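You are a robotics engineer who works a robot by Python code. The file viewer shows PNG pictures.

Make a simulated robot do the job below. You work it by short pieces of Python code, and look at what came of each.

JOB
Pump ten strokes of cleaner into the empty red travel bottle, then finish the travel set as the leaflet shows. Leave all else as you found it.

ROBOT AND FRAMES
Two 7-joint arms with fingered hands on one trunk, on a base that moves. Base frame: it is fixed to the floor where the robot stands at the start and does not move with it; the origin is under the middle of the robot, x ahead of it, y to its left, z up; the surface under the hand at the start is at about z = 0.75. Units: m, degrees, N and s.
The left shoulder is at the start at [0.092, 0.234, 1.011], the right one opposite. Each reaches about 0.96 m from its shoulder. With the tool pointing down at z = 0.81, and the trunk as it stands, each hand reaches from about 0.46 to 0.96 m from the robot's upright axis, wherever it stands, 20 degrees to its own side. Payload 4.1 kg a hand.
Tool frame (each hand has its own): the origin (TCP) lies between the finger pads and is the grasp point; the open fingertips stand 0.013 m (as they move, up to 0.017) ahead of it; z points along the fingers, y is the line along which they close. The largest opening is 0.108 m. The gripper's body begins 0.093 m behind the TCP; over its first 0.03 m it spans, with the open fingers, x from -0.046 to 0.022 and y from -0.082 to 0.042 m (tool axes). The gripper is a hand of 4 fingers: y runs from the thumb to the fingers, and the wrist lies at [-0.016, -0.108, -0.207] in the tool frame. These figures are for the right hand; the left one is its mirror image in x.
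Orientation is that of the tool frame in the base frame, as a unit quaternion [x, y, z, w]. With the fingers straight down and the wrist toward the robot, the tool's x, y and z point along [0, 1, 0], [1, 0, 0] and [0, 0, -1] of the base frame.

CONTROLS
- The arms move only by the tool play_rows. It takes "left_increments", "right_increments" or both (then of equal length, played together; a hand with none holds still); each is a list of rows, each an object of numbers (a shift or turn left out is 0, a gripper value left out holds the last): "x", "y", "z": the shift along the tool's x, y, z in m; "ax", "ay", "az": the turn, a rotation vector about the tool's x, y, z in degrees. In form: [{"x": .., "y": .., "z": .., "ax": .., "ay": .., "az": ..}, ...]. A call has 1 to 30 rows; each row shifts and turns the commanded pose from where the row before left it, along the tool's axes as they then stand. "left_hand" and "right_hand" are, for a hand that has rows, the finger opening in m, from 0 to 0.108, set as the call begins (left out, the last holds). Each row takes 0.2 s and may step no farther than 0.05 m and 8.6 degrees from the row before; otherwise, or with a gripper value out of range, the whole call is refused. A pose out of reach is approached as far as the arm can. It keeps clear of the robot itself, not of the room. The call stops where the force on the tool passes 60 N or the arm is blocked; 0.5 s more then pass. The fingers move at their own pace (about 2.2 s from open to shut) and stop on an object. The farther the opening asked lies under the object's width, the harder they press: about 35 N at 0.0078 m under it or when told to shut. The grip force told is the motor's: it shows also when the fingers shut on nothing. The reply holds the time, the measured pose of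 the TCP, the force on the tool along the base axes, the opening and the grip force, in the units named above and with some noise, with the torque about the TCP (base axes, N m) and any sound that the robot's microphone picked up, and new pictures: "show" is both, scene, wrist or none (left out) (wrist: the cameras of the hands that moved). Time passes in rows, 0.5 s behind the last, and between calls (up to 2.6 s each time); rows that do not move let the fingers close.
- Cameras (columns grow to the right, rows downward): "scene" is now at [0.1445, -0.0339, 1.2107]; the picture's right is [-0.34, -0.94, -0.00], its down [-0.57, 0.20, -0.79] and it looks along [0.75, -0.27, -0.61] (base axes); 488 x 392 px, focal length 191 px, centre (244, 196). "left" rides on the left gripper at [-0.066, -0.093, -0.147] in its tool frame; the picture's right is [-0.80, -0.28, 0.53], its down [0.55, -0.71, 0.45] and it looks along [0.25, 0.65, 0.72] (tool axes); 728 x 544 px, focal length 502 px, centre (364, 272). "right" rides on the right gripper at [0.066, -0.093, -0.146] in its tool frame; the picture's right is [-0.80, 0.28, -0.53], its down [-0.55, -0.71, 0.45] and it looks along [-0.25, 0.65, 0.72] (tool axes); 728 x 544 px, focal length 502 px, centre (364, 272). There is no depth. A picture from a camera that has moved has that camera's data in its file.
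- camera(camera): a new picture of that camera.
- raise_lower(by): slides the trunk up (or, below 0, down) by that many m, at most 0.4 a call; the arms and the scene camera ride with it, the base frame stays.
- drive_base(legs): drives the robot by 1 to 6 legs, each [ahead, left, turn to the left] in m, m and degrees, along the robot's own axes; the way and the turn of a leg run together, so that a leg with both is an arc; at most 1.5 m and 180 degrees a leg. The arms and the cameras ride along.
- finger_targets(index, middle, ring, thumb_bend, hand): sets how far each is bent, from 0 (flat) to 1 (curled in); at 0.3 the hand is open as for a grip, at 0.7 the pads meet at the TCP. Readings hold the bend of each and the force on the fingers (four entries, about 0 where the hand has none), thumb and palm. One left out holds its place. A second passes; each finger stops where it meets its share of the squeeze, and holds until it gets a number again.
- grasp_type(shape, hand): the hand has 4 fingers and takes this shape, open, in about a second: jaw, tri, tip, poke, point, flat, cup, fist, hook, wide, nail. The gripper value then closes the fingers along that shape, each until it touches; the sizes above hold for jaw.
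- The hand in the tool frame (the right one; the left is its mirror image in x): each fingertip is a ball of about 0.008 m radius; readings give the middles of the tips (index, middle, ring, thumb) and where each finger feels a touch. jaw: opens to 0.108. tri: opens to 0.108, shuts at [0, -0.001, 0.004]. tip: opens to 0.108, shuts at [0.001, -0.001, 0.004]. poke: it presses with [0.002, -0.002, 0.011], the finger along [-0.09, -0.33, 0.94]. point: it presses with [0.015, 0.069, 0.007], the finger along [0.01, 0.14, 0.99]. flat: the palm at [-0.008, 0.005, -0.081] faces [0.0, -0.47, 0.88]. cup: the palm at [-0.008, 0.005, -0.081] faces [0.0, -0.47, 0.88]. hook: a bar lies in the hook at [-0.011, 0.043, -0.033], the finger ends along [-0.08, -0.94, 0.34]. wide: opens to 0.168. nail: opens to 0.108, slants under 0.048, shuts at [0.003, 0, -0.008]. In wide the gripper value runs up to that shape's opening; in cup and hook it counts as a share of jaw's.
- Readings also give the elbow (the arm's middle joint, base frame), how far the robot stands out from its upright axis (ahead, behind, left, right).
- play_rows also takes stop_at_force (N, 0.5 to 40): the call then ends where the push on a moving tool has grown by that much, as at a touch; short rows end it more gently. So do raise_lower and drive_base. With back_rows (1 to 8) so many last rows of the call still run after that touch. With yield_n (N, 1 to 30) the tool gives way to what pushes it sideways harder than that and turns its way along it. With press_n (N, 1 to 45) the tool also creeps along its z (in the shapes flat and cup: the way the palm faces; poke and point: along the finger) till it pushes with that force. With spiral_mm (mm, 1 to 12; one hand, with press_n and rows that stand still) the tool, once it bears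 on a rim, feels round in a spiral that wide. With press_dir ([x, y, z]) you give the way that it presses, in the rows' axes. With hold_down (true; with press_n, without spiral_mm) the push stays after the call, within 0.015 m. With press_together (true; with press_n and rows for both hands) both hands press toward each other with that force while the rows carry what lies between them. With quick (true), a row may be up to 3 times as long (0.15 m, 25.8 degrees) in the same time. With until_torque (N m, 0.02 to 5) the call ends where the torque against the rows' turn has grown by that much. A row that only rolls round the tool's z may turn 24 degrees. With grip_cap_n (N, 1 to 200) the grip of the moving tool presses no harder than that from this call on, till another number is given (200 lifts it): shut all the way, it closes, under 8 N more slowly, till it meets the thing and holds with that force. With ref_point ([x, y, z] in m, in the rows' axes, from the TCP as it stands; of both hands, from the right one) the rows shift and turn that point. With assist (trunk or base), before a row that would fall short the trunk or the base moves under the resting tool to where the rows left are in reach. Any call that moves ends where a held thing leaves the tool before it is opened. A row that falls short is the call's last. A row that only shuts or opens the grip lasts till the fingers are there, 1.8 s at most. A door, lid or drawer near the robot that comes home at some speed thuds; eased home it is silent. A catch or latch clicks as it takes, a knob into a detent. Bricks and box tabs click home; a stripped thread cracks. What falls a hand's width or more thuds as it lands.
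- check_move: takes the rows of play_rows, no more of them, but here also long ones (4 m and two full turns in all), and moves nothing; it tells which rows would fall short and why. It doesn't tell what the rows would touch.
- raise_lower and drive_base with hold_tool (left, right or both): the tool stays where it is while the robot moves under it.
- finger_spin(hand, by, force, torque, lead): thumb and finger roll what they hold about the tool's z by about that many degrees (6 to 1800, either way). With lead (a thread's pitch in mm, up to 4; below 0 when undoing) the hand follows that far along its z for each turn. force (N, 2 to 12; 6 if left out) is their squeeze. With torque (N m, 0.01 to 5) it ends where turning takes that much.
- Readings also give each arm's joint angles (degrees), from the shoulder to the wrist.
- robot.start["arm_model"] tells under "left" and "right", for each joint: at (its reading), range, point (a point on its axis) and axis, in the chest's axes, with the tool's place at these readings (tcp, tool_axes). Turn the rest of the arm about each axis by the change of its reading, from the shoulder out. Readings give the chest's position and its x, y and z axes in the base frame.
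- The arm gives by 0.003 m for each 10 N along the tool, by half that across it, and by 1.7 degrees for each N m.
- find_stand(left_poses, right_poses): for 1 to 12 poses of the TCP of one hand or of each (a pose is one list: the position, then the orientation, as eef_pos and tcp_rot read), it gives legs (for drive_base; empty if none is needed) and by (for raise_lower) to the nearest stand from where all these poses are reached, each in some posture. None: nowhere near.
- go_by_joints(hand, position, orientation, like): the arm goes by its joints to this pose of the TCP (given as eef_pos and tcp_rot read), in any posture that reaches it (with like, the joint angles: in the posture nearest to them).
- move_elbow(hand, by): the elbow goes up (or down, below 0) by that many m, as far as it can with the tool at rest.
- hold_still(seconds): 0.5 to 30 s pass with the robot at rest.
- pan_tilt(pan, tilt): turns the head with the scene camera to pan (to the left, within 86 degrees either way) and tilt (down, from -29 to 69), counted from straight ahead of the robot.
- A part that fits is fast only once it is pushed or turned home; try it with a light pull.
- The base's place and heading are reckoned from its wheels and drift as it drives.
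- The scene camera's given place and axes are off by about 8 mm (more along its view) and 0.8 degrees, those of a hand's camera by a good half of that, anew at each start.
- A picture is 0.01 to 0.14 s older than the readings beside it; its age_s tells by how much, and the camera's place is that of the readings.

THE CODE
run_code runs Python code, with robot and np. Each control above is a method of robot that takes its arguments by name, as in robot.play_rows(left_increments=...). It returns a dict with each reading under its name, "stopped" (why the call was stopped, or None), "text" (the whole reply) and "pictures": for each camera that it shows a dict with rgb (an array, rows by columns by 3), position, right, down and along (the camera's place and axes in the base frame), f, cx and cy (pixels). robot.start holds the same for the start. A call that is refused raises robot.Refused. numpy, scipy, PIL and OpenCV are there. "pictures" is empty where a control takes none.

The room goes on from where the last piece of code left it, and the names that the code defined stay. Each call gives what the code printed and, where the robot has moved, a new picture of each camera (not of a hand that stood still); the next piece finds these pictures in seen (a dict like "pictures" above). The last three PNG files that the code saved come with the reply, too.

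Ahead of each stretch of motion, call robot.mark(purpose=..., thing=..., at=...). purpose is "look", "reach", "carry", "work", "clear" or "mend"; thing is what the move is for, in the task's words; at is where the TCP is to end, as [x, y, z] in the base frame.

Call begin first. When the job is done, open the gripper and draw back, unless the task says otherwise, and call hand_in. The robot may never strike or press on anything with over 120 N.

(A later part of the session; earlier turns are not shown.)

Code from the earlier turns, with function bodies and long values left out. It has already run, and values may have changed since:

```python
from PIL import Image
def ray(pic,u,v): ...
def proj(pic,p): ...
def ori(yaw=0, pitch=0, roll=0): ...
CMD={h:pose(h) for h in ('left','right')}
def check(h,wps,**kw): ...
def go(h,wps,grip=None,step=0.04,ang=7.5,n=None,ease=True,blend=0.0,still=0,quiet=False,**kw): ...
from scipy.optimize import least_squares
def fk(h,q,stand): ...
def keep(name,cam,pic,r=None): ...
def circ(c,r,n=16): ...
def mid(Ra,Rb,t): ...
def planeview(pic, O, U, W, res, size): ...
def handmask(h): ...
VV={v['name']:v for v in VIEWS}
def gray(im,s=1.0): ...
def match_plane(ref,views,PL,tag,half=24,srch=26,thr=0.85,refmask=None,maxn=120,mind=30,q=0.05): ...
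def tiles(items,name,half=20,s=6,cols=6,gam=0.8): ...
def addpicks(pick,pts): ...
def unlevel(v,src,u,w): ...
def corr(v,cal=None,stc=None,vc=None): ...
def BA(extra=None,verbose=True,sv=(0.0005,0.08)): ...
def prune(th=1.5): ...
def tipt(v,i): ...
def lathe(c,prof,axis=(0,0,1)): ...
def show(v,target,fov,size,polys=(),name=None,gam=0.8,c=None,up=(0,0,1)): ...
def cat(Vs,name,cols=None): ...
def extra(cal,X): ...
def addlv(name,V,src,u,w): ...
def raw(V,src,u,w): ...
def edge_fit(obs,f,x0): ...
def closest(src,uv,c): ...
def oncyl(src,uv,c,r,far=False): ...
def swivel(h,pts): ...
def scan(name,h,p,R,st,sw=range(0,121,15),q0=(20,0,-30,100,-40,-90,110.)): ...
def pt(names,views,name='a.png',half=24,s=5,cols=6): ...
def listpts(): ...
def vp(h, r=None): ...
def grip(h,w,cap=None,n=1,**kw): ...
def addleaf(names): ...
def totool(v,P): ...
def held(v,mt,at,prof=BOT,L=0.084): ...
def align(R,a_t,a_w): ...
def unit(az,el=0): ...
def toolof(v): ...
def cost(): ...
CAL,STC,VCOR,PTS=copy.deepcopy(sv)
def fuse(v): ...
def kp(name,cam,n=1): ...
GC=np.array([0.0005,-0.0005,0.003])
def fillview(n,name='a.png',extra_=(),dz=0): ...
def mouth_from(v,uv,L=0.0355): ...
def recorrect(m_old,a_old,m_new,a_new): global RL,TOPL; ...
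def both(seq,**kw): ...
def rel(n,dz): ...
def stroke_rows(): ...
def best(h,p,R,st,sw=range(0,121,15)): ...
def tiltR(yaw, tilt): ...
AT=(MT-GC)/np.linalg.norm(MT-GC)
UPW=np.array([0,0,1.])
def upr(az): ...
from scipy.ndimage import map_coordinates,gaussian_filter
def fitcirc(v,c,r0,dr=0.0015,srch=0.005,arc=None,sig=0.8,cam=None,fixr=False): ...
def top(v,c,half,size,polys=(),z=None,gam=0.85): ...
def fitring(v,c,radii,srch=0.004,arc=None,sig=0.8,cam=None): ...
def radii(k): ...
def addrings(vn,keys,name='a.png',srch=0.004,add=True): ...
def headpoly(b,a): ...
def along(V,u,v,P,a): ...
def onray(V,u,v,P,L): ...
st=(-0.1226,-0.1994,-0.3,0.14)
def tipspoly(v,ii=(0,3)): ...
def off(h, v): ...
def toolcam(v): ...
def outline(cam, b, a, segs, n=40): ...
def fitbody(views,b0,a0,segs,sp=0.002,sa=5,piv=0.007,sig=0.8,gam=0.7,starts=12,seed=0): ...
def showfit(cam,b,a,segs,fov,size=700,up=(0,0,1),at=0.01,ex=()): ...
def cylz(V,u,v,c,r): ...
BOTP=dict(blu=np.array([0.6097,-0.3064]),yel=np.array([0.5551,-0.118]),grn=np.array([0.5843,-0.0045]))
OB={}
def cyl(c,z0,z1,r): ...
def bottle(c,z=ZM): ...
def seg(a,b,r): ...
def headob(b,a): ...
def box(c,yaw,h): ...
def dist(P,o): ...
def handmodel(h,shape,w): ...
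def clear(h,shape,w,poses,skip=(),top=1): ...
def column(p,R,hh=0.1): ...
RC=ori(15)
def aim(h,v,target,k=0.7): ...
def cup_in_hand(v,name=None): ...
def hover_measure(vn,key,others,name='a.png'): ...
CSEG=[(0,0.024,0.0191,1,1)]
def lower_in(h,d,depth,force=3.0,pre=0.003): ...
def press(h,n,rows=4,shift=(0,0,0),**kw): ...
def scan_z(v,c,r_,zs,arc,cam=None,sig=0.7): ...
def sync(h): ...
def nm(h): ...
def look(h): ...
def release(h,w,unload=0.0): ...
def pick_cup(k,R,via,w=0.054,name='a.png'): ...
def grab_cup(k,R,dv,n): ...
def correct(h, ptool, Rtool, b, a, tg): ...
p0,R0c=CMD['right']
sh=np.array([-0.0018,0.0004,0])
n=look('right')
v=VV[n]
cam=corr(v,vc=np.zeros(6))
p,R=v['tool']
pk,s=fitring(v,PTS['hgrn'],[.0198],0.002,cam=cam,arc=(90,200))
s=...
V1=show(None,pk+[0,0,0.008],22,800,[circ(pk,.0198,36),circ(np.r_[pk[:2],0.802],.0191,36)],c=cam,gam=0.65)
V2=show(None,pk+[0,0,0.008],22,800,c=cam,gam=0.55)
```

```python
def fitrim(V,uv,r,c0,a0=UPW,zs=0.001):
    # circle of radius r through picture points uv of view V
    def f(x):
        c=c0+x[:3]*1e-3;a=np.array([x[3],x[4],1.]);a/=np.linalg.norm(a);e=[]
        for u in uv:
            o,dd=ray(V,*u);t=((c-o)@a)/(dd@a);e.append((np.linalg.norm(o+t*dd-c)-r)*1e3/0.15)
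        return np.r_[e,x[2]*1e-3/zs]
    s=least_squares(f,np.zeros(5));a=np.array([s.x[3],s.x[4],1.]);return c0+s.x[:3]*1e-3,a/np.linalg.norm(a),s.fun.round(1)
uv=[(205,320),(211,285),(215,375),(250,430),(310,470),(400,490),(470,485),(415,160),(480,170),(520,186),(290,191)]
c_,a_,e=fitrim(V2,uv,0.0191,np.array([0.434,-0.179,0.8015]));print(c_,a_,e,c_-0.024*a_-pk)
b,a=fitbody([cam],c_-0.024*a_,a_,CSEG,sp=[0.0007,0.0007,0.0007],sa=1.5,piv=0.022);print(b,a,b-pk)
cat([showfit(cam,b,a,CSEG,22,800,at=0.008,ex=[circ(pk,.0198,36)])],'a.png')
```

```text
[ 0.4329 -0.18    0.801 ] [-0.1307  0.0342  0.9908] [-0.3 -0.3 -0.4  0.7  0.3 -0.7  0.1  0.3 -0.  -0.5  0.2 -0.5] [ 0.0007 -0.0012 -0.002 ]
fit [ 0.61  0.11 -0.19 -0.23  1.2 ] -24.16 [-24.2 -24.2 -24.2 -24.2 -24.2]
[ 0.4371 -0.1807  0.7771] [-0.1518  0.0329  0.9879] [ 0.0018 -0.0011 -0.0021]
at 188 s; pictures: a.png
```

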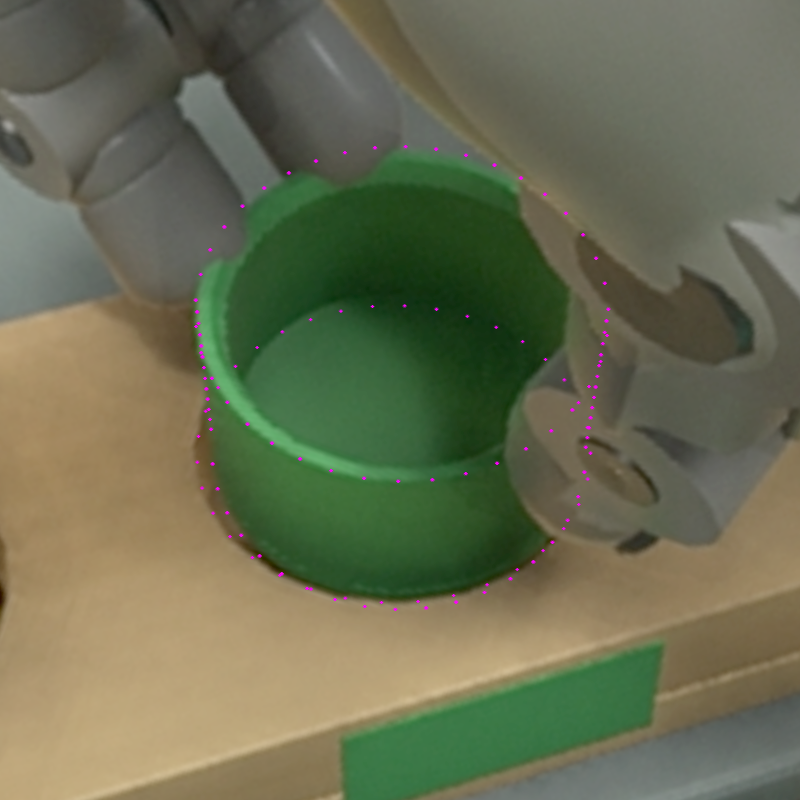

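```python
a3=np.array([-0.13,0.03,0.99]);a3/=np.linalg.norm(a3);b3=pk+np.array([0.0011,-0.0011,-0.0019])
pn,Rn=correct('right',p,R,b3,a3,pk+[0,0,-0.0005]);print(pn-CMD['right'][0])
robot.mark(purpose='mend',thing='green cup',at=[pk[0],pk[1],0.793])
r=go('right',[(pn,Rn),(pn+[0,0,-0.0135],Rn)],step=0.004,ang=3,ease=False,stop_at_force=5.0)
print('sunk',(pn[2]-CMD['right'][0][2])*1000)
n=look('right');cat([show(VV[n],PTS['hgrn'],40,800)],'a.png')
```

```text
[0.0023 0.0003 0.0015]
STOPPED: stopped in row 6 (right hand): the force on the tool changed by as much as was asked; the commanded pose now lies on the row's line, as far along as the tool got
right p [ 0.4381 -0.1783  0.7947] z [ 0.018 -0.099 -0.995] y [ 0.906  0.423 -0.026] F [-0.3, 0.4, 0.5] T [0.0, 0.06, 0.0] w 0.0327 g 7.6 ff [5.3, 4.0, 0.0, 0.1, 8.2, 0.1] J [54.0, 29.4, -70.9, 118.3, 25.5, -87.1, 65.3]
   left_touch : [[-0.0076, 0.0132, 0.0026], [0.0068, 0.0141, 0.0029], None, [0.0008, -0.0156, 0.0029]]
   right_touch : [[0.0062, 0.0167, 0.0042], [-0.0072, 0.0163, 0.0033], None, [-0.0008, -0.0188, 0.0041]]
   right joints allow a turn about the tool's z of : [40.0, -240.0]
   stopped in row 6 (right hand) : the force on the tool changed by as much as was asked; the commanded pose now lies on the row's line, as far along as the tool got
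   err mm [ 1.6 -0.1  3.1] deg [-0.03 -0.12 -0.1 ]
sunk 10.406044824850857
at 190 s; pictures: scene, right, a.png
```

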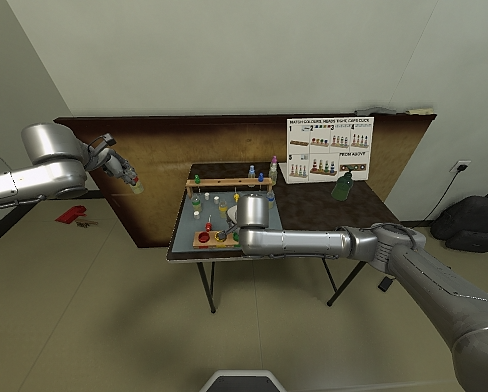

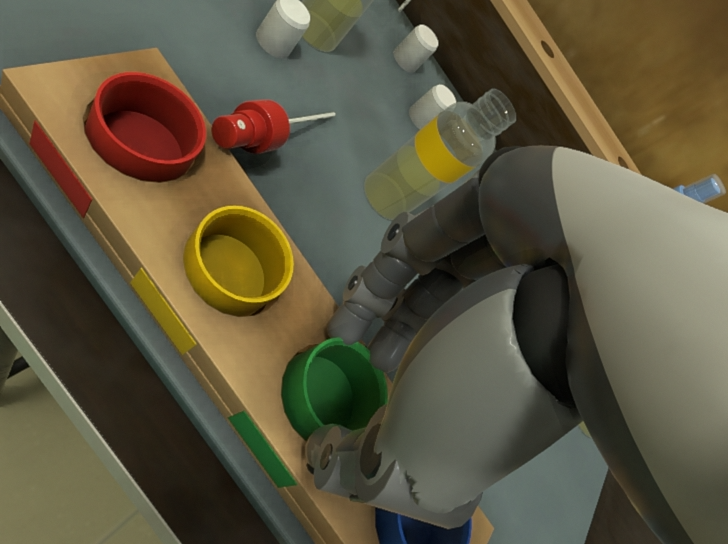

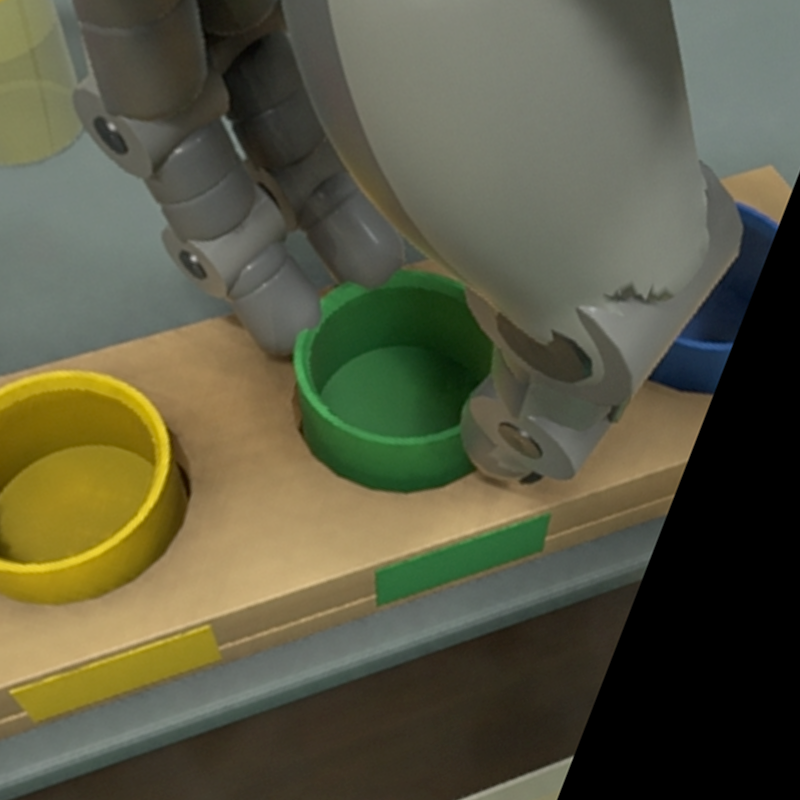

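```python
OB['cgrn']=[cyl(PTS['hgrn'],0.767,0.792,0.0191)]
nl=look('left');v=VV[nl];cam=corr(v,vc=np.zeros(6));p,R=v['tool']
BSEG=[(0,0.045,0.016,1,0),(0.045,0.060,0.0161,1,1),(0.076,0.086,0.009,0,1)]
a0=R.apply(AT);b0=p+R.apply(GC)-a0*0.0505
b,a=fitbody([cam],b0,a0,BSEG,sp=0.0008,sa=3,piv=0.0505);print(b,a,R.inv().apply(a),R.inv().apply(b+0.0505*a-p))
cat([showfit(cam,b,a,BSEG,32,900,at=0.05)],'a.png')
```

```text
fit [-0.35  0.18  0.25  2.51  1.6 ] -28.91 [-28.9 -28.9 -28.9 -28.9 -28.9]
[0.5207 0.1578 0.9175] [-0.0195  0.0446  0.9988] [-0.3255  0.0315 -0.945 ] [ 0.0007 -0.0007  0.0026]
at 190 s; pictures: a.png
```

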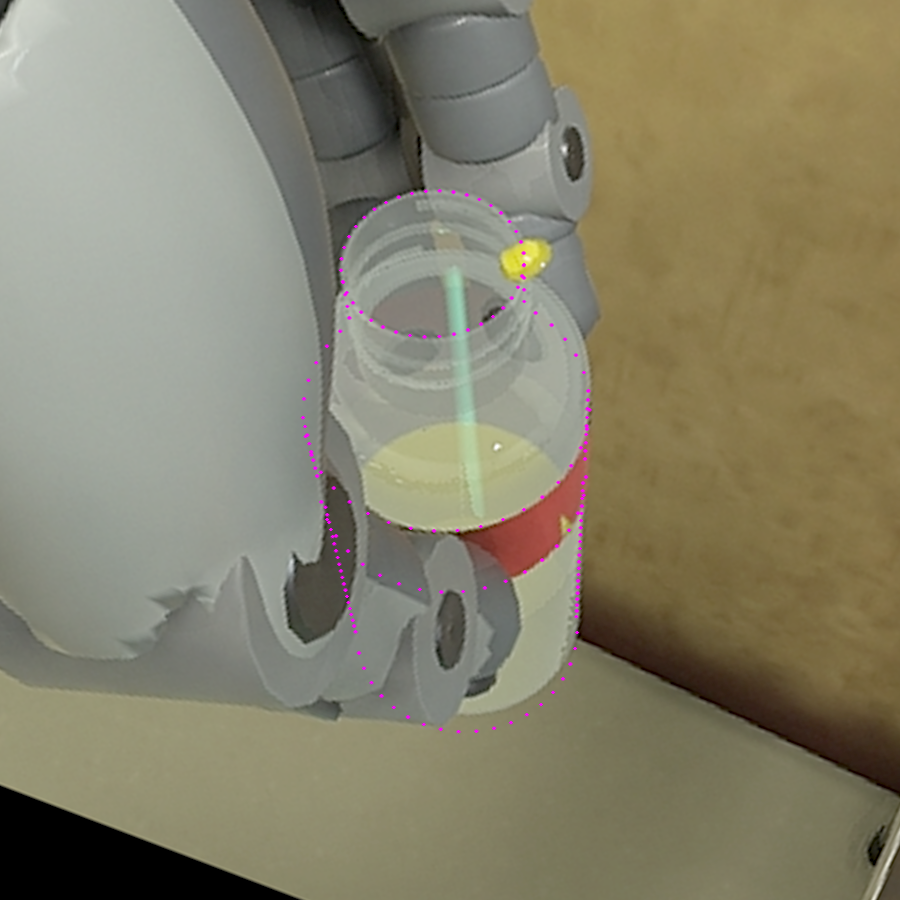

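```python
Vs=[]
for i in range(2):
    n2=look('left');Vs.append(show(VV[n2],b+0.05*a,32,700,gam=0.8))
cat(Vs,'a.png')
Image.fromarray(VV[n2]['rgb']).resize((1456,1088),Image.LANCZOS).save('b.png')
```

```text
at 190 s; pictures: a.png, b.png
```

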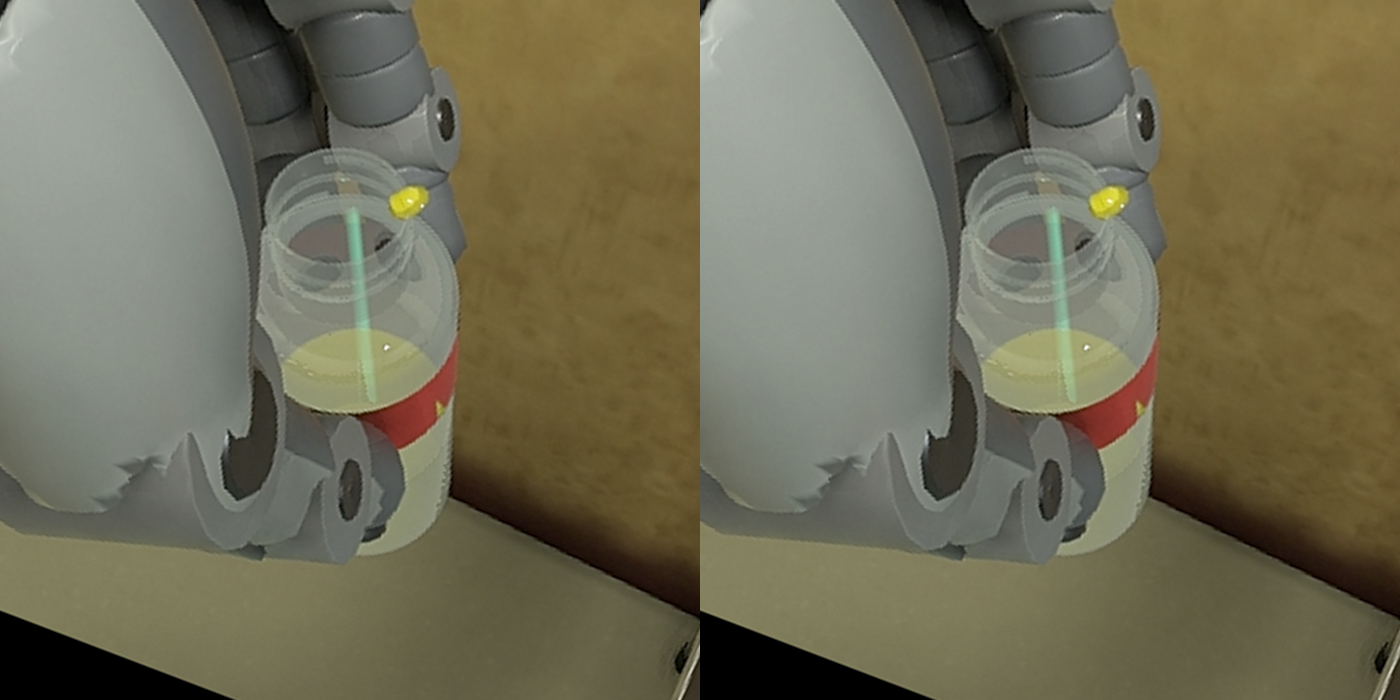

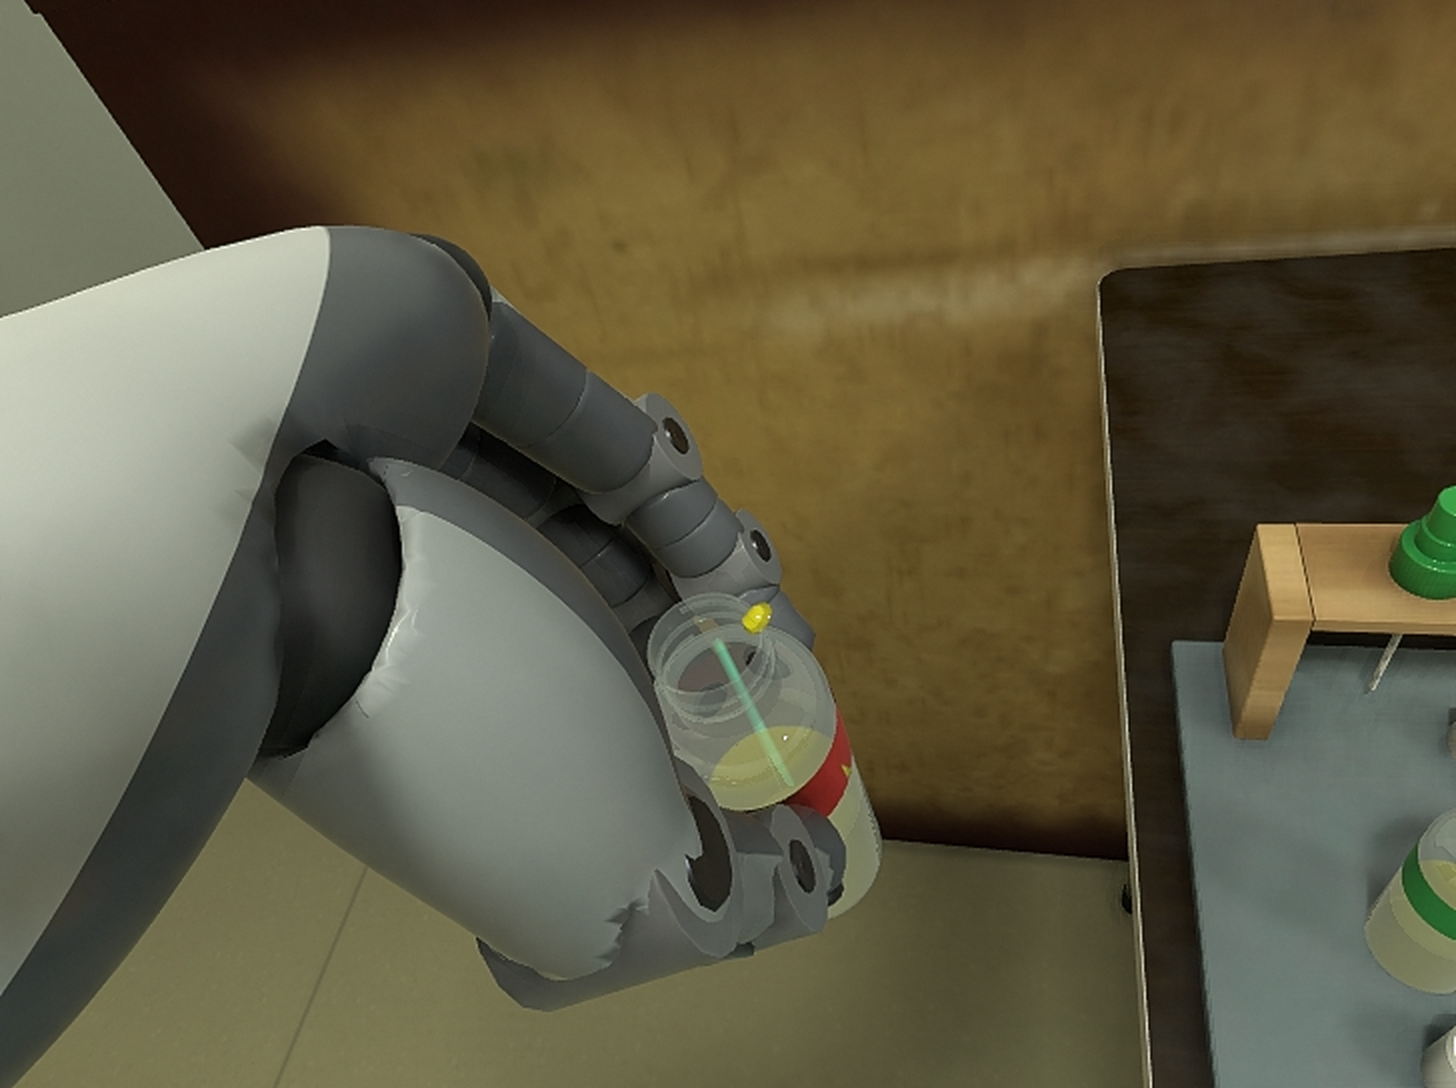

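```python
AT=R.inv().apply(a);BT=R.inv().apply(b-p);print(AT,BT)
def hh(pl,Rl,pr,Rr,sl='tri',sr='tri',wl=0.04,wr=0.05):
    Nl,Pl,rl=handmodel('left',sl,wl);Nr,Pr,rr=handmodel('right',sr,wr)
    A=pl+Rl.apply(Pl);B=pr+Rr.apply(Pr);D=np.linalg.norm(A[:,None]-B[None],axis=-1)-rl[:,None]-rr[None]
    i,j=np.unravel_index(D.argmin(),D.shape);return round(D[i,j]*1000,1),Nl[i],Nr[j]
prt=CMD['right'][0]+[0.004,-0.012,0.045]
for az in (-60,-75,-90):
    RL=upr(az);hov=np.r_[PTS['hred'][:2],0.801]-RL.apply(BT)
    wl=[(hov+[0.01,0.03,0.04],RL),(hov,RL)]
    print(az,hov,hh(hov,RL,prt,RC),best('left',hov,RL,st),clear('left','tri',0.05,[(hov-[0,0,0.031],RL)],skip=('cred',),top=2))
    check('left',wl+[(hov-[0,0,0.031],RL)])
```

```text
[-0.3255  0.0315 -0.945 ] [ 0.0172 -0.0023  0.0504]
-60 [ 0.4295 -0.0587  0.8542] (np.float64(-14.4), 'cam', 'cam') 8@0j6[0-120] 26.9:Hred/index 30.2:holder/middle
9 every row is in reach
left fingertips at the last pose, as now bent (base frame): [[0.45, -0.06, 0.825], [0.443, -0.043, 0.819], [0.399, -0.021, 0.883], [0.41, -0.071, 0.821]]
-75 [ 0.4296 -0.0588  0.8542] (np.float64(0.1), 'cam', 'cam') 11@15j6[0-120] 24.6:Hred/index 30.3:holder/middle
9 every row is in reach
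left fingertips at the last pose, as now bent (base frame): [[0.449, -0.066, 0.825], [0.447, -0.048, 0.819], [0.41, -0.015, 0.883], [0.408, -0.066, 0.821]]
-90 [ 0.4297 -0.0589  0.8542] (np.float64(24.3), 'cam', 'cam') 11@120j4[0-120] 21.2:Hred/middle 30.5:holder/middle
9 every row is in reach
left fingertips at the last pose, as now bent (base frame): [[0.447, -0.071, 0.825], [0.449, -0.053, 0.819], [0.422, -0.011, 0.883], [0.407, -0.06, 0.821]]
at 190 s; pictures: scene
```

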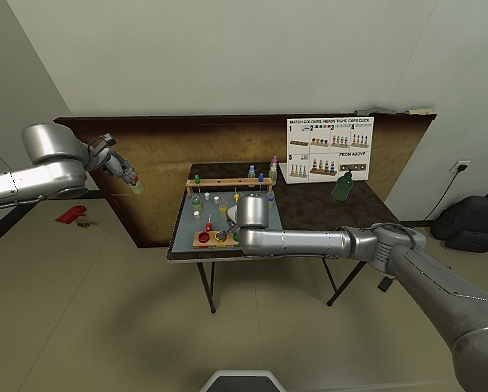

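```python
prt=np.array([0.447,-0.203,0.84]);Rrt=ori(35)
RL=upr(-90);hov=np.r_[PTS['hred'][:2],0.801]-RL.apply(BT)
print(hh(hov,RL,prt,Rrt),hh(hov-[0,0,0.03],RL,prt,Rrt))
robot.mark(purpose='clear',thing='green cup',at=prt.tolist())
release('right',0.052,0.0)
p0=CMD['right'][0]
r=go('right',[(p0+[0,0,0.025],CMD['right'][1]),(prt,Rrt)],blend=0.5,quiet=True,step=0.025)
robot.mark(purpose='carry',thing='red bottle',at=(hov-[0,0,0.031]).tolist())
r=go('left',[(hov+[0.008,0.03,0.035],RL),(hov,RL)],blend=0.7,step=0.03,still=1)
nl=look('left');nr=look('right')
cl=corr(VV[nl],vc=np.zeros(6));cr=corr(VV[nr],vc=np.zeros(6));p,R=VV[nl]['tool']
b=p+R.apply(BT);a=R.apply(AT);cc=np.r_[PTS['hred'][:2],0.792]
cat([showfit(c_,b,a,BSEG,36,800,at=0.025,ex=[circ(cc,.0191,36)]) for c_ in (cl,cr)],'a.png')
```

```text
(np.float64(76.9), 'cam', 'cam') (np.float64(74.5), 'cam', 'cam')
left p [ 0.4282 -0.0597  0.8559] z [ 0.028 -0.328 -0.944] y [ 1.    -0.002  0.03 ] F [0.5, 0.1, -1.2] T [0.01, 0.02, -0.01] w 0.026 g 6.0 ff [2.9, 2.1, 0.0, 0.1, 4.3, 0.0] J [45.1, 62.6, -63.3, 136.9, 27.5, -68.2, 95.0]
   left_touch : [[-0.0066, 0.0124, 0.0032], [0.007, 0.0138, 0.0054], None, [0.0008, -0.0161, 0.0029]]
   left joints allow a turn about the tool's z of : [60.0, -80.0]
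   err mm [-1.5 -0.8  1.7] deg [-0.12  0.06 -0.1 ]
at 196 s; pictures: scene, right, left, a.png
```

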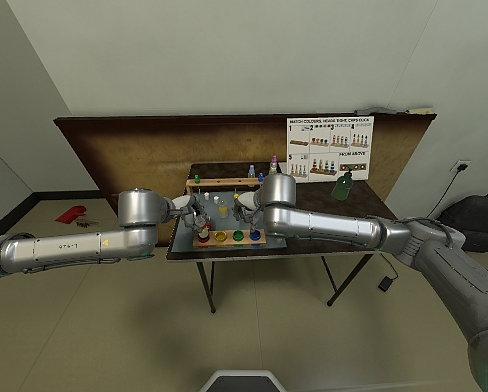

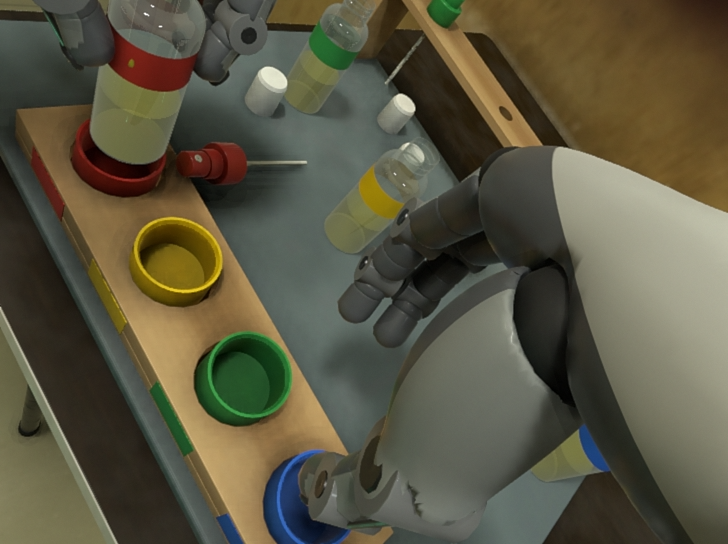

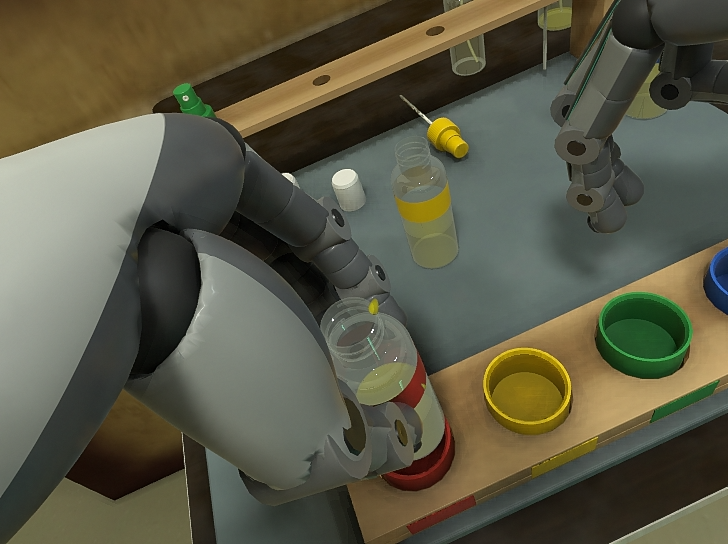

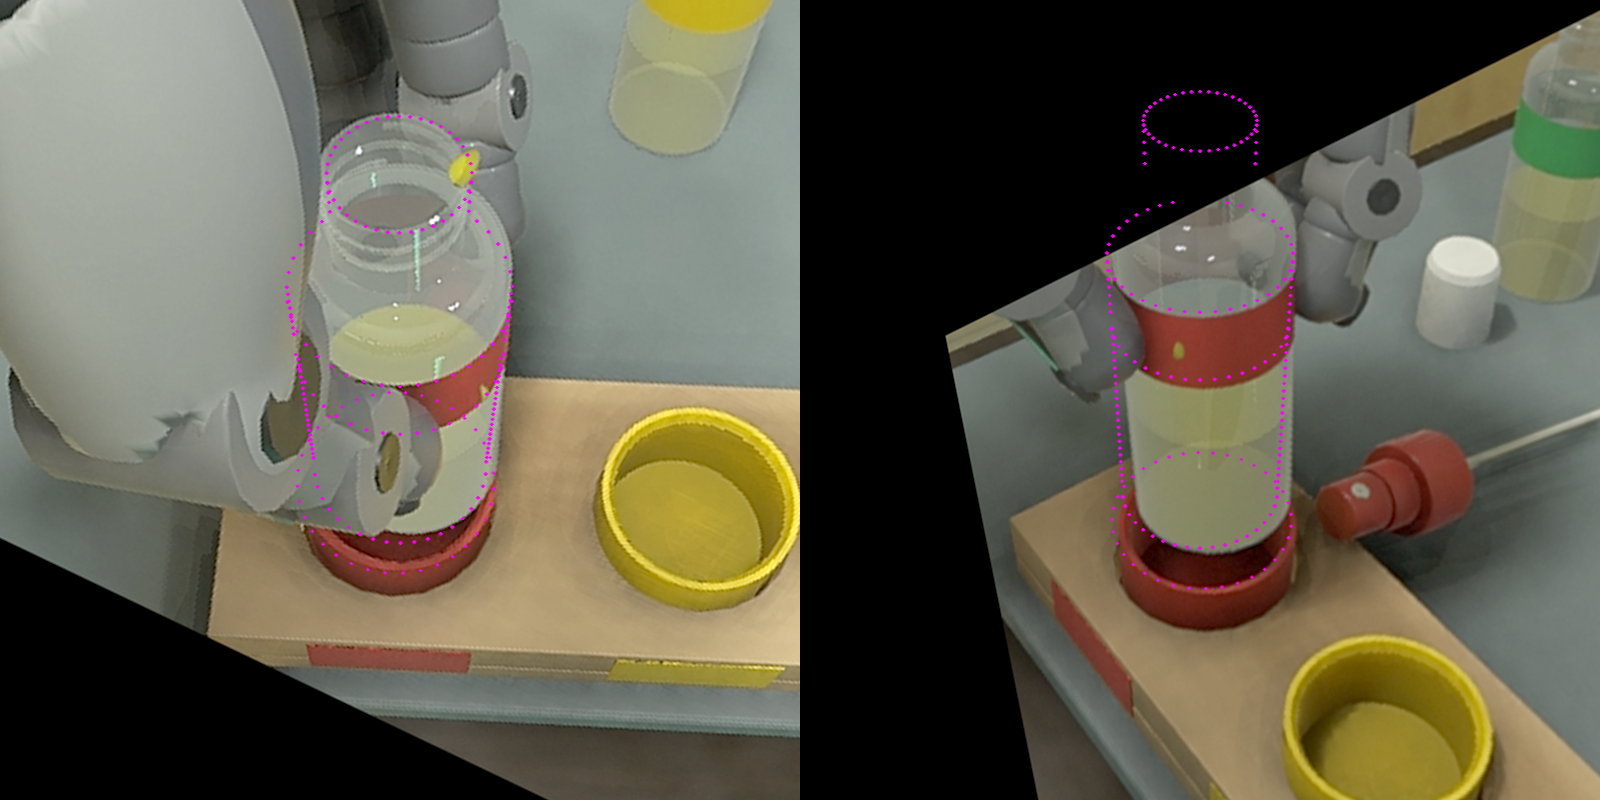

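```python
BSEG=[(0.0008,0.003,0.0148,1,0),(0.003,0.045,0.016,0,0),(0.045,0.060,0.0161,1,1),(0.076,0.086,0.009,0,1)]
CUP={k:np.r_[PTS['h'+k][:2],0.792] for k in('red','yel','grn','blu')}
for nm_,c_ in(('L',cl),('R',cr)):
    for k in('red','yel','grn'):
        f_,s=fitring(None if False else dict(rgb=c_['rgb']),CUP[k],[.0191,.0172],0.004,cam=c_,arc=(170,290) if k=='red' else None);print(nm_,k,((f_-CUP[k])*1000).round(1),round(s,1))
    for k in('hyel','hgrn'):
        pass
b2,a2=fitbody([cl,cr],b,a,BSEG,sp=0.0012,sa=3,piv=0.0505);print(b2,a2,((CUP['red']-b2)*1000).round(1))
cat([showfit(c_,b2,a2,BSEG,30,800,at=0.02,ex=[circ(cc,.0191,36)]) for c_ in (cl,cr)],'a.png')
```

```text
L red [ 0.5 -0.4  0. ] 5.8
L yel [-0.5  1.1  0. ] 7.6
L grn [ 1.5 -0.3  0. ] 6.4
R red [ 0.1 -1.9  0. ] 5.5
R yel [-0.8  0.1  0. ] 7.0
R grn [ 1.3 -1.1  0. ] 5.4
fit [ 1.28 -0.24 -2.51  2.6   0.54] -55.55 [-55.6 -55.6 -55.6 -55.5 -55.3]
[ 0.4295 -0.0627  0.8003] [-0.0032  0.0478  0.9989] [-0.5  3.5 -8.3]
at 196 s; pictures: a.png
```

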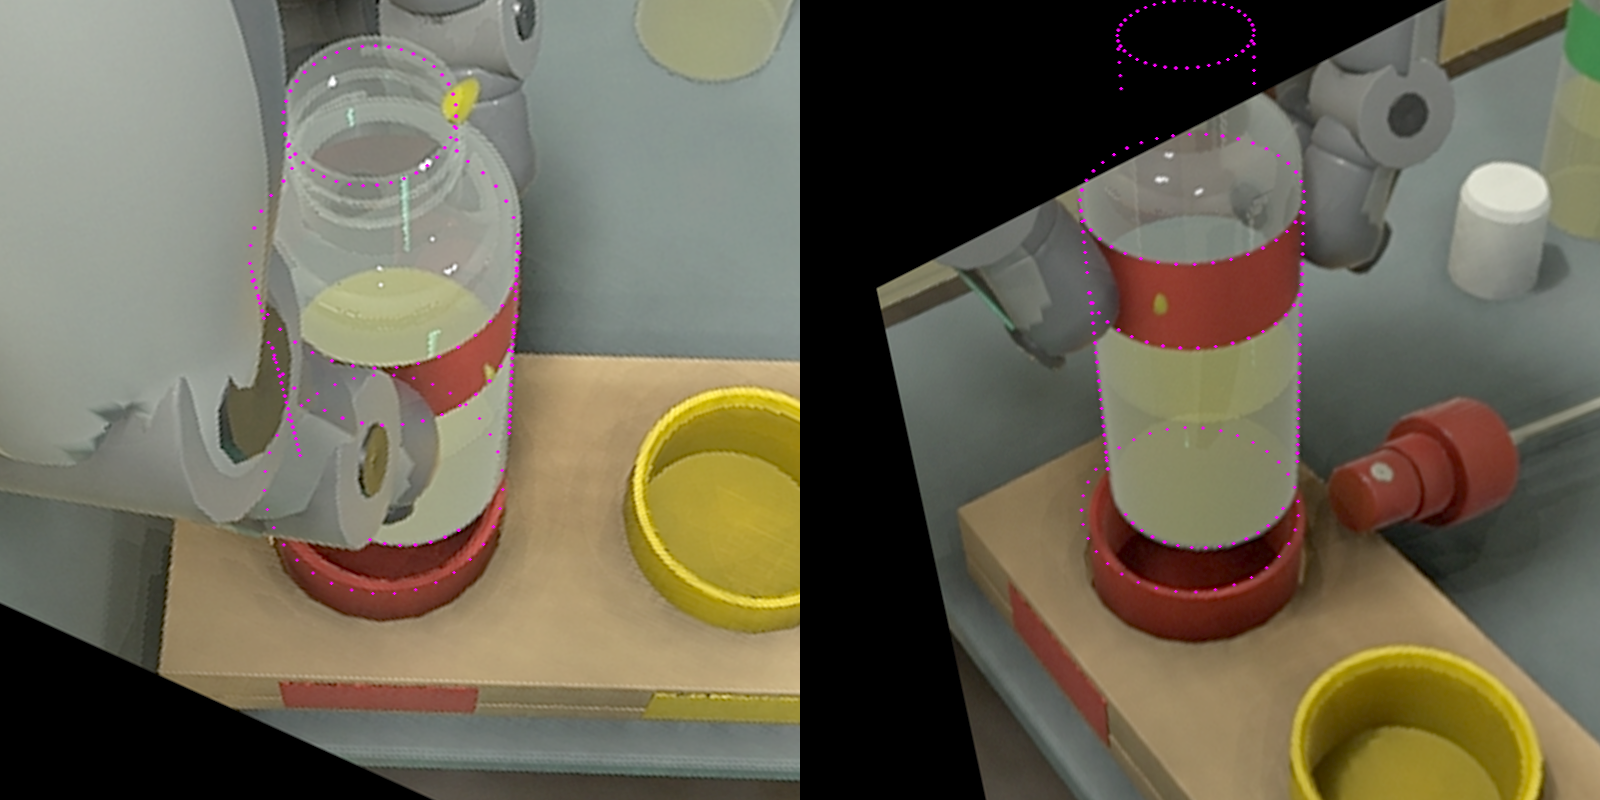

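```python
def shiftcam(c,d):
    c=dict(c);c['position']=c['position']+np.r_[d,0][:3];return c
cr2=shiftcam(cr,[0.0003,0.0011])
b2,a2=fitbody([cl,cr2],b2,a2,BSEG,sp=0.001,sa=2,piv=0.0505);tg=CUP['red']+[0.0004,-0.0006,0];print(b2,a2,((tg-b2)*1000).round(1))
pn,Rn=correct('left',p,R,b2,a2,tg);print(pn-CMD['left'][0])
r=go('left',[(pn+[0,0,0.003],Rn),(pn+[0,0,-0.025],Rn)],step=0.004,ang=2,ease=False,stop_at_force=3.0)
print('sunk',(pn[2]-CMD['left'][0][2])*1000)
nl=look('left');nr=look('right')
cat([show(VV[x],CUP['red']+[0,0,0.01],30,800) for x in (nl,nr)],'a.png')
```

```text
fit [-0.28 -0.04  1.27 -0.13 -0.39] -57.43 [-57.4 -57.4 -57.4 -57.4 -57.4]
[ 0.4289 -0.0626  0.8015] [0.0033 0.0448 0.999 ] [ 0.6  2.8 -9.5]
[ 0.0004  0.0004 -0.0095]
STOPPED: stopped in row 9 (left hand): the force on the tool changed by as much as was asked; the commanded pose now lies on the row's line, as far along as the tool got
left p [ 0.4292 -0.0598  0.8251] z [ 0.034 -0.279 -0.96 ] y [ 0.999 -0.001  0.036] F [0.3, -0.1, -0.5] T [-0.03, 0.02, 0.03] w 0.0255 g 6.3 ff [2.9, 2.3, 0.1, 0.0, 4.6, 0.0] J [43.3, 59.9, -65.7, 134.6, 23.0, -69.5, 93.9]
   left_touch : [[-0.0071, 0.0126, 0.0028], [0.0067, 0.0148, 0.005], None, [0.0006, -0.016, 0.0032]]
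   left joints allow a turn about the tool's z of : [60.0, -80.0]
   stopped in row 9 (left hand) : the force on the tool changed by as much as was asked; the commanded pose now lies on the row's line, as far along as the tool got
   err mm [-0.8 -1.3  5.3] deg [ 0.26 -0.06  0.07]
sunk 19.669927000635855
at 199 s; pictures: scene, left, a.png
```

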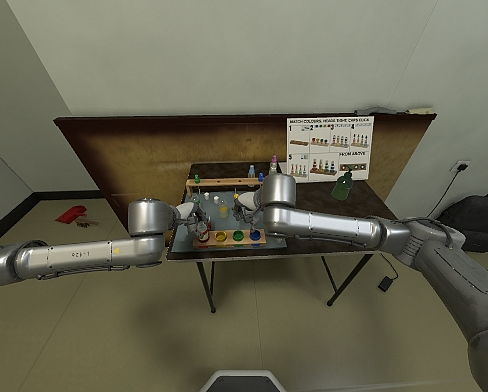

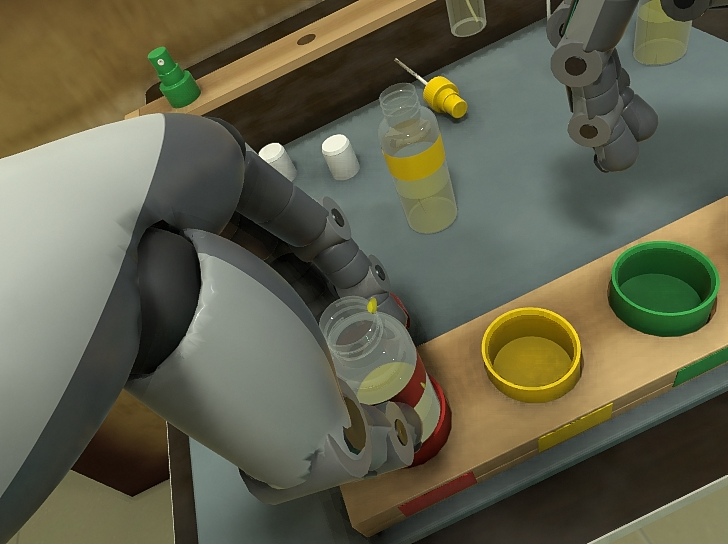

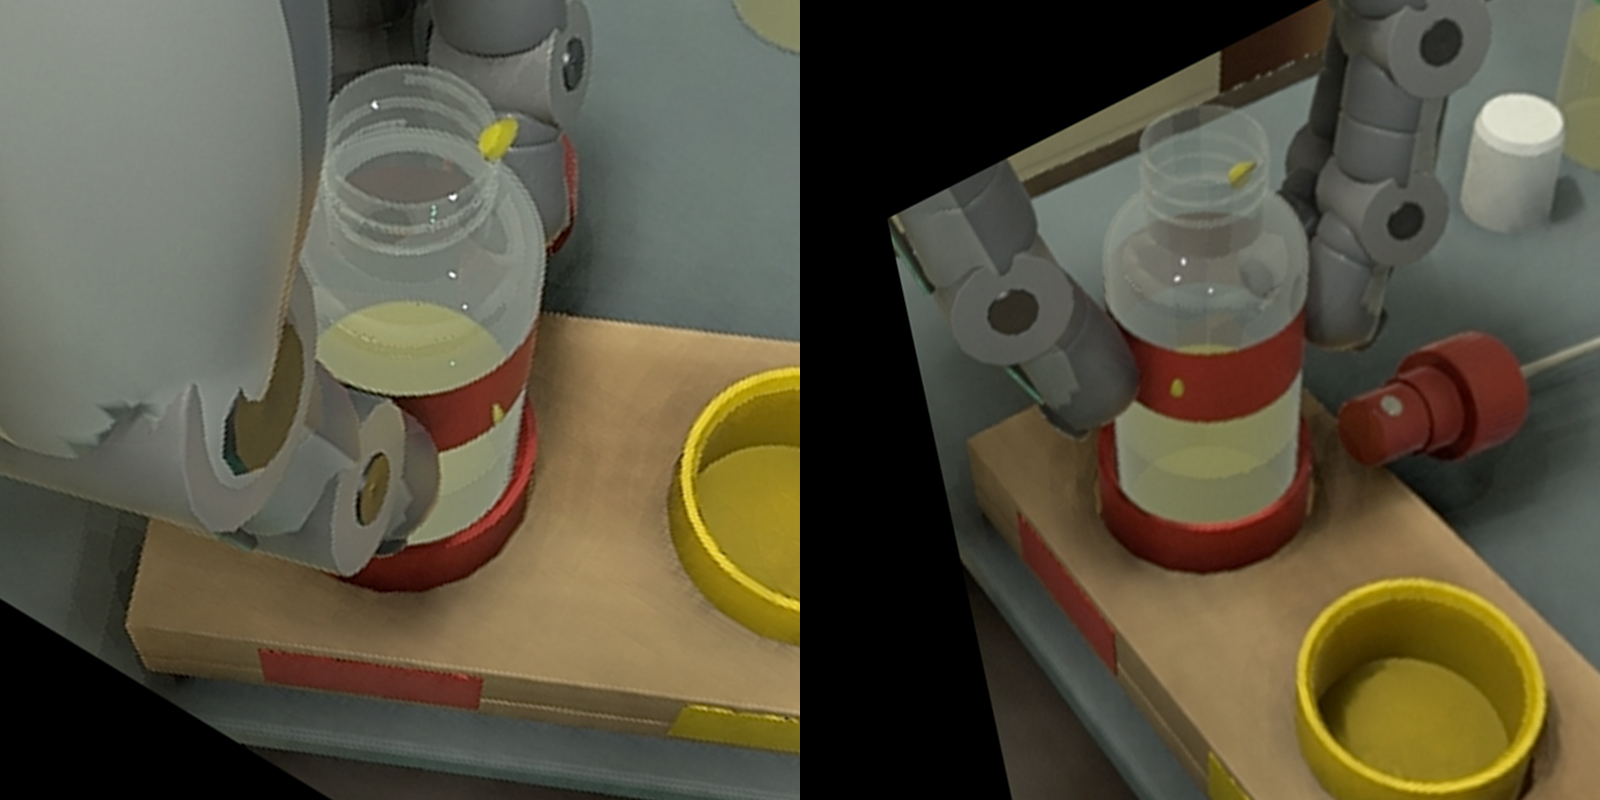

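```python
cl=corr(VV[nl],vc=np.zeros(6));cr=shiftcam(corr(VV[nr],vc=np.zeros(6)),[0.0003,0.0011]);p,R=VV[nl]['tool']
SEG2=[(0.022,0.045,0.016,0,0),(0.045,0.060,0.0161,1,1),(0.076,0.086,0.009,0,1)]
b,a=fitbody([cl,cr],np.r_[tg[:2],0.7715],UPW,SEG2,sp=0.001,sa=2,piv=0.0505);print(b,a)
for c_ in (cl,cr):
  for k in ('yel','grn'):
    f_,s=fitring(dict(rgb=c_['rgb']),CUP[k],[.0191,.0172],0.003,cam=c_)
    w=c_['position']-f_;az=np.degrees(np.arctan2(-w[1],-w[0]))
    sc=[(round(fitring(dict(rgb=c_['rgb']),np.r_[f_[:2],z],[.0168],1e-5,cam=c_,arc=(az-45,az+45))[1],2),z) for z in ()]
    im=gaussian_filter(c_['rgb'].astype(float),(0.6,0.6,0));t=np.radians(np.linspace(az-40,az+40,30));zs=np.arange(0.765,0.778,0.0005);pr=[]
    for z in zs:
        q=proj(c_,np.c_[f_[0]+.0168*np.cos(t),f_[1]+.0168*np.sin(t),0*t+z])-.5;pr.append(np.mean([map_coordinates(im[...,j],[q[:,1],q[:,0]],order=1) for j in range(3)]))
    g=np.abs(np.diff(pr));print(k,'floor z',zs[g.argmax()]+0.00025)
cat([showfit(c_,b,a,SEG2,30,800,at=0.04) for c_ in (cl,cr)],'a.png')
```

```text
fit [-0.04 -0.29  0.31  0.19 -0.78] -57.33 [-57.3 -57.3 -57.3 -57.3 -57.3]
[ 0.4287 -0.0601  0.7718] [0.014  0.0019 0.9999]
yel floor z 0.7717499999999993
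grn floor z 0.7717499999999993
yel floor z 0.7717499999999993
grn floor z 0.7717499999999993
at 199 s; pictures: a.png
```

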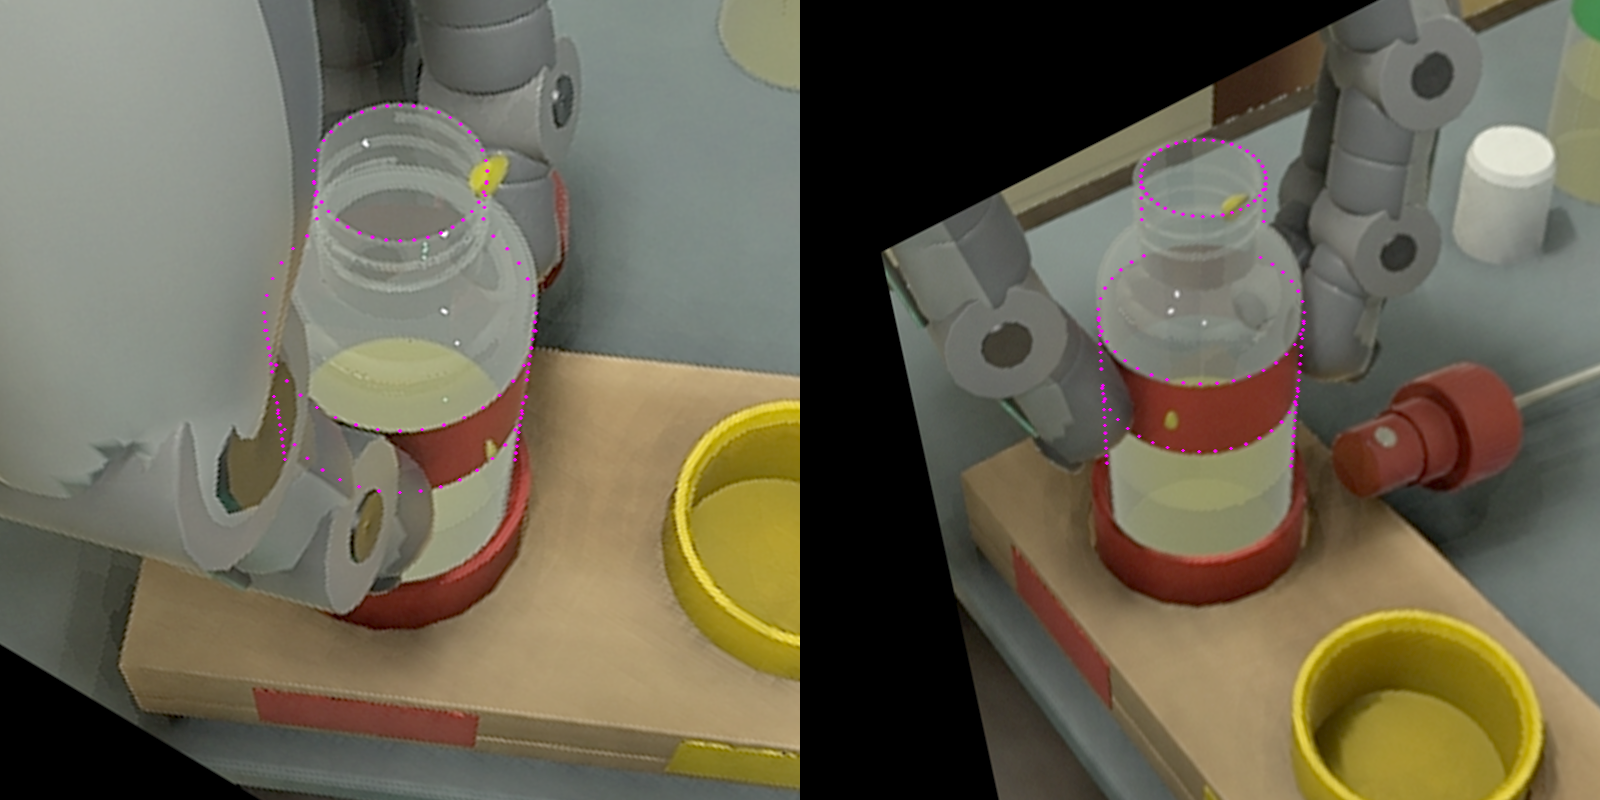

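```python
ZB=0.7718;MOUTH={'red':b+0.086*a}
OB['bred']=bottle(CUP['red'],ZB)
ZT=0.8235  # TCP height for bottle grasp on the mat
print(BOTP)
for k,h,yaws in(('grn','left',(-50,-35,-20,0,15)),('yel','left',(-50,-35,-20,0,15)),('blu','right',(0,15,30,45))):
    for yaw in yaws:
        R_=ori(yaw);c=BOTP[k];t=np.r_[c[:2],ZT];t2=np.r_[CUP[k][:2],ZT+0.0118]
        print(k,yaw,clear(h,'tri',0.05,[(t+[0,0,dz],R_) for dz in(0,.02,.04)],skip=('b'+k,),top=1),best(h,t,R_,st),'|',best(h,t2,R_,st))
```

```text
{'blu': array([ 0.6097, -0.3064]), 'yel': array([ 0.5551, -0.118 ]), 'grn': array([ 0.5843, -0.0045])}
grn -50 23.0:rack/ring 48@60j4[0-120] | 23@120j4[0-120]
grn -35 22.3:rack/ring 44@60j4[0-120] | 20@120j4[0-120]
grn -20 24.1:rack/ring 41@60j4[0-120] | 18@60j4[0-120]
grn 0 26.1:rack/middle 39@75j4[0-120] | 19@75j4[0-120]
grn 15 25.5:rack/index 38@90j4[0-120] | 19@105j4[0-120]
yel -50 51.5:mat/index 42@60j4[0-120] | 20@120j4[0-120]
yel -35 51.5:mat/index 39@60j4[0-120] | 17@30j4[0-120]
yel -20 51.5:mat/index 38@60j4[0-120] | 15@45j4[0-120]
yel 0 47.1:cap2/middle 36@90j4[0-120] | 14@60j6[0-120]
yel 15 46.9:cap2/middle 36@105j4[0-120] | 14@90j4[0-120]
blu 0 16.7:rack/index 47@90j4[0-120] | 18@75j4[0-120]
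blu 15 15.8:rack/middle 48@75j4[0-120] | 19@60j4[0-120]
blu 30 15.5:rack/ring 49@75j4[0-120] | 20@45j4[0-120]
blu 45 14.5:rack/ring 52@75j4[0-120] | 22@120j4[0-120]
at 199 s; pictures: none, as the robot has not moved
```

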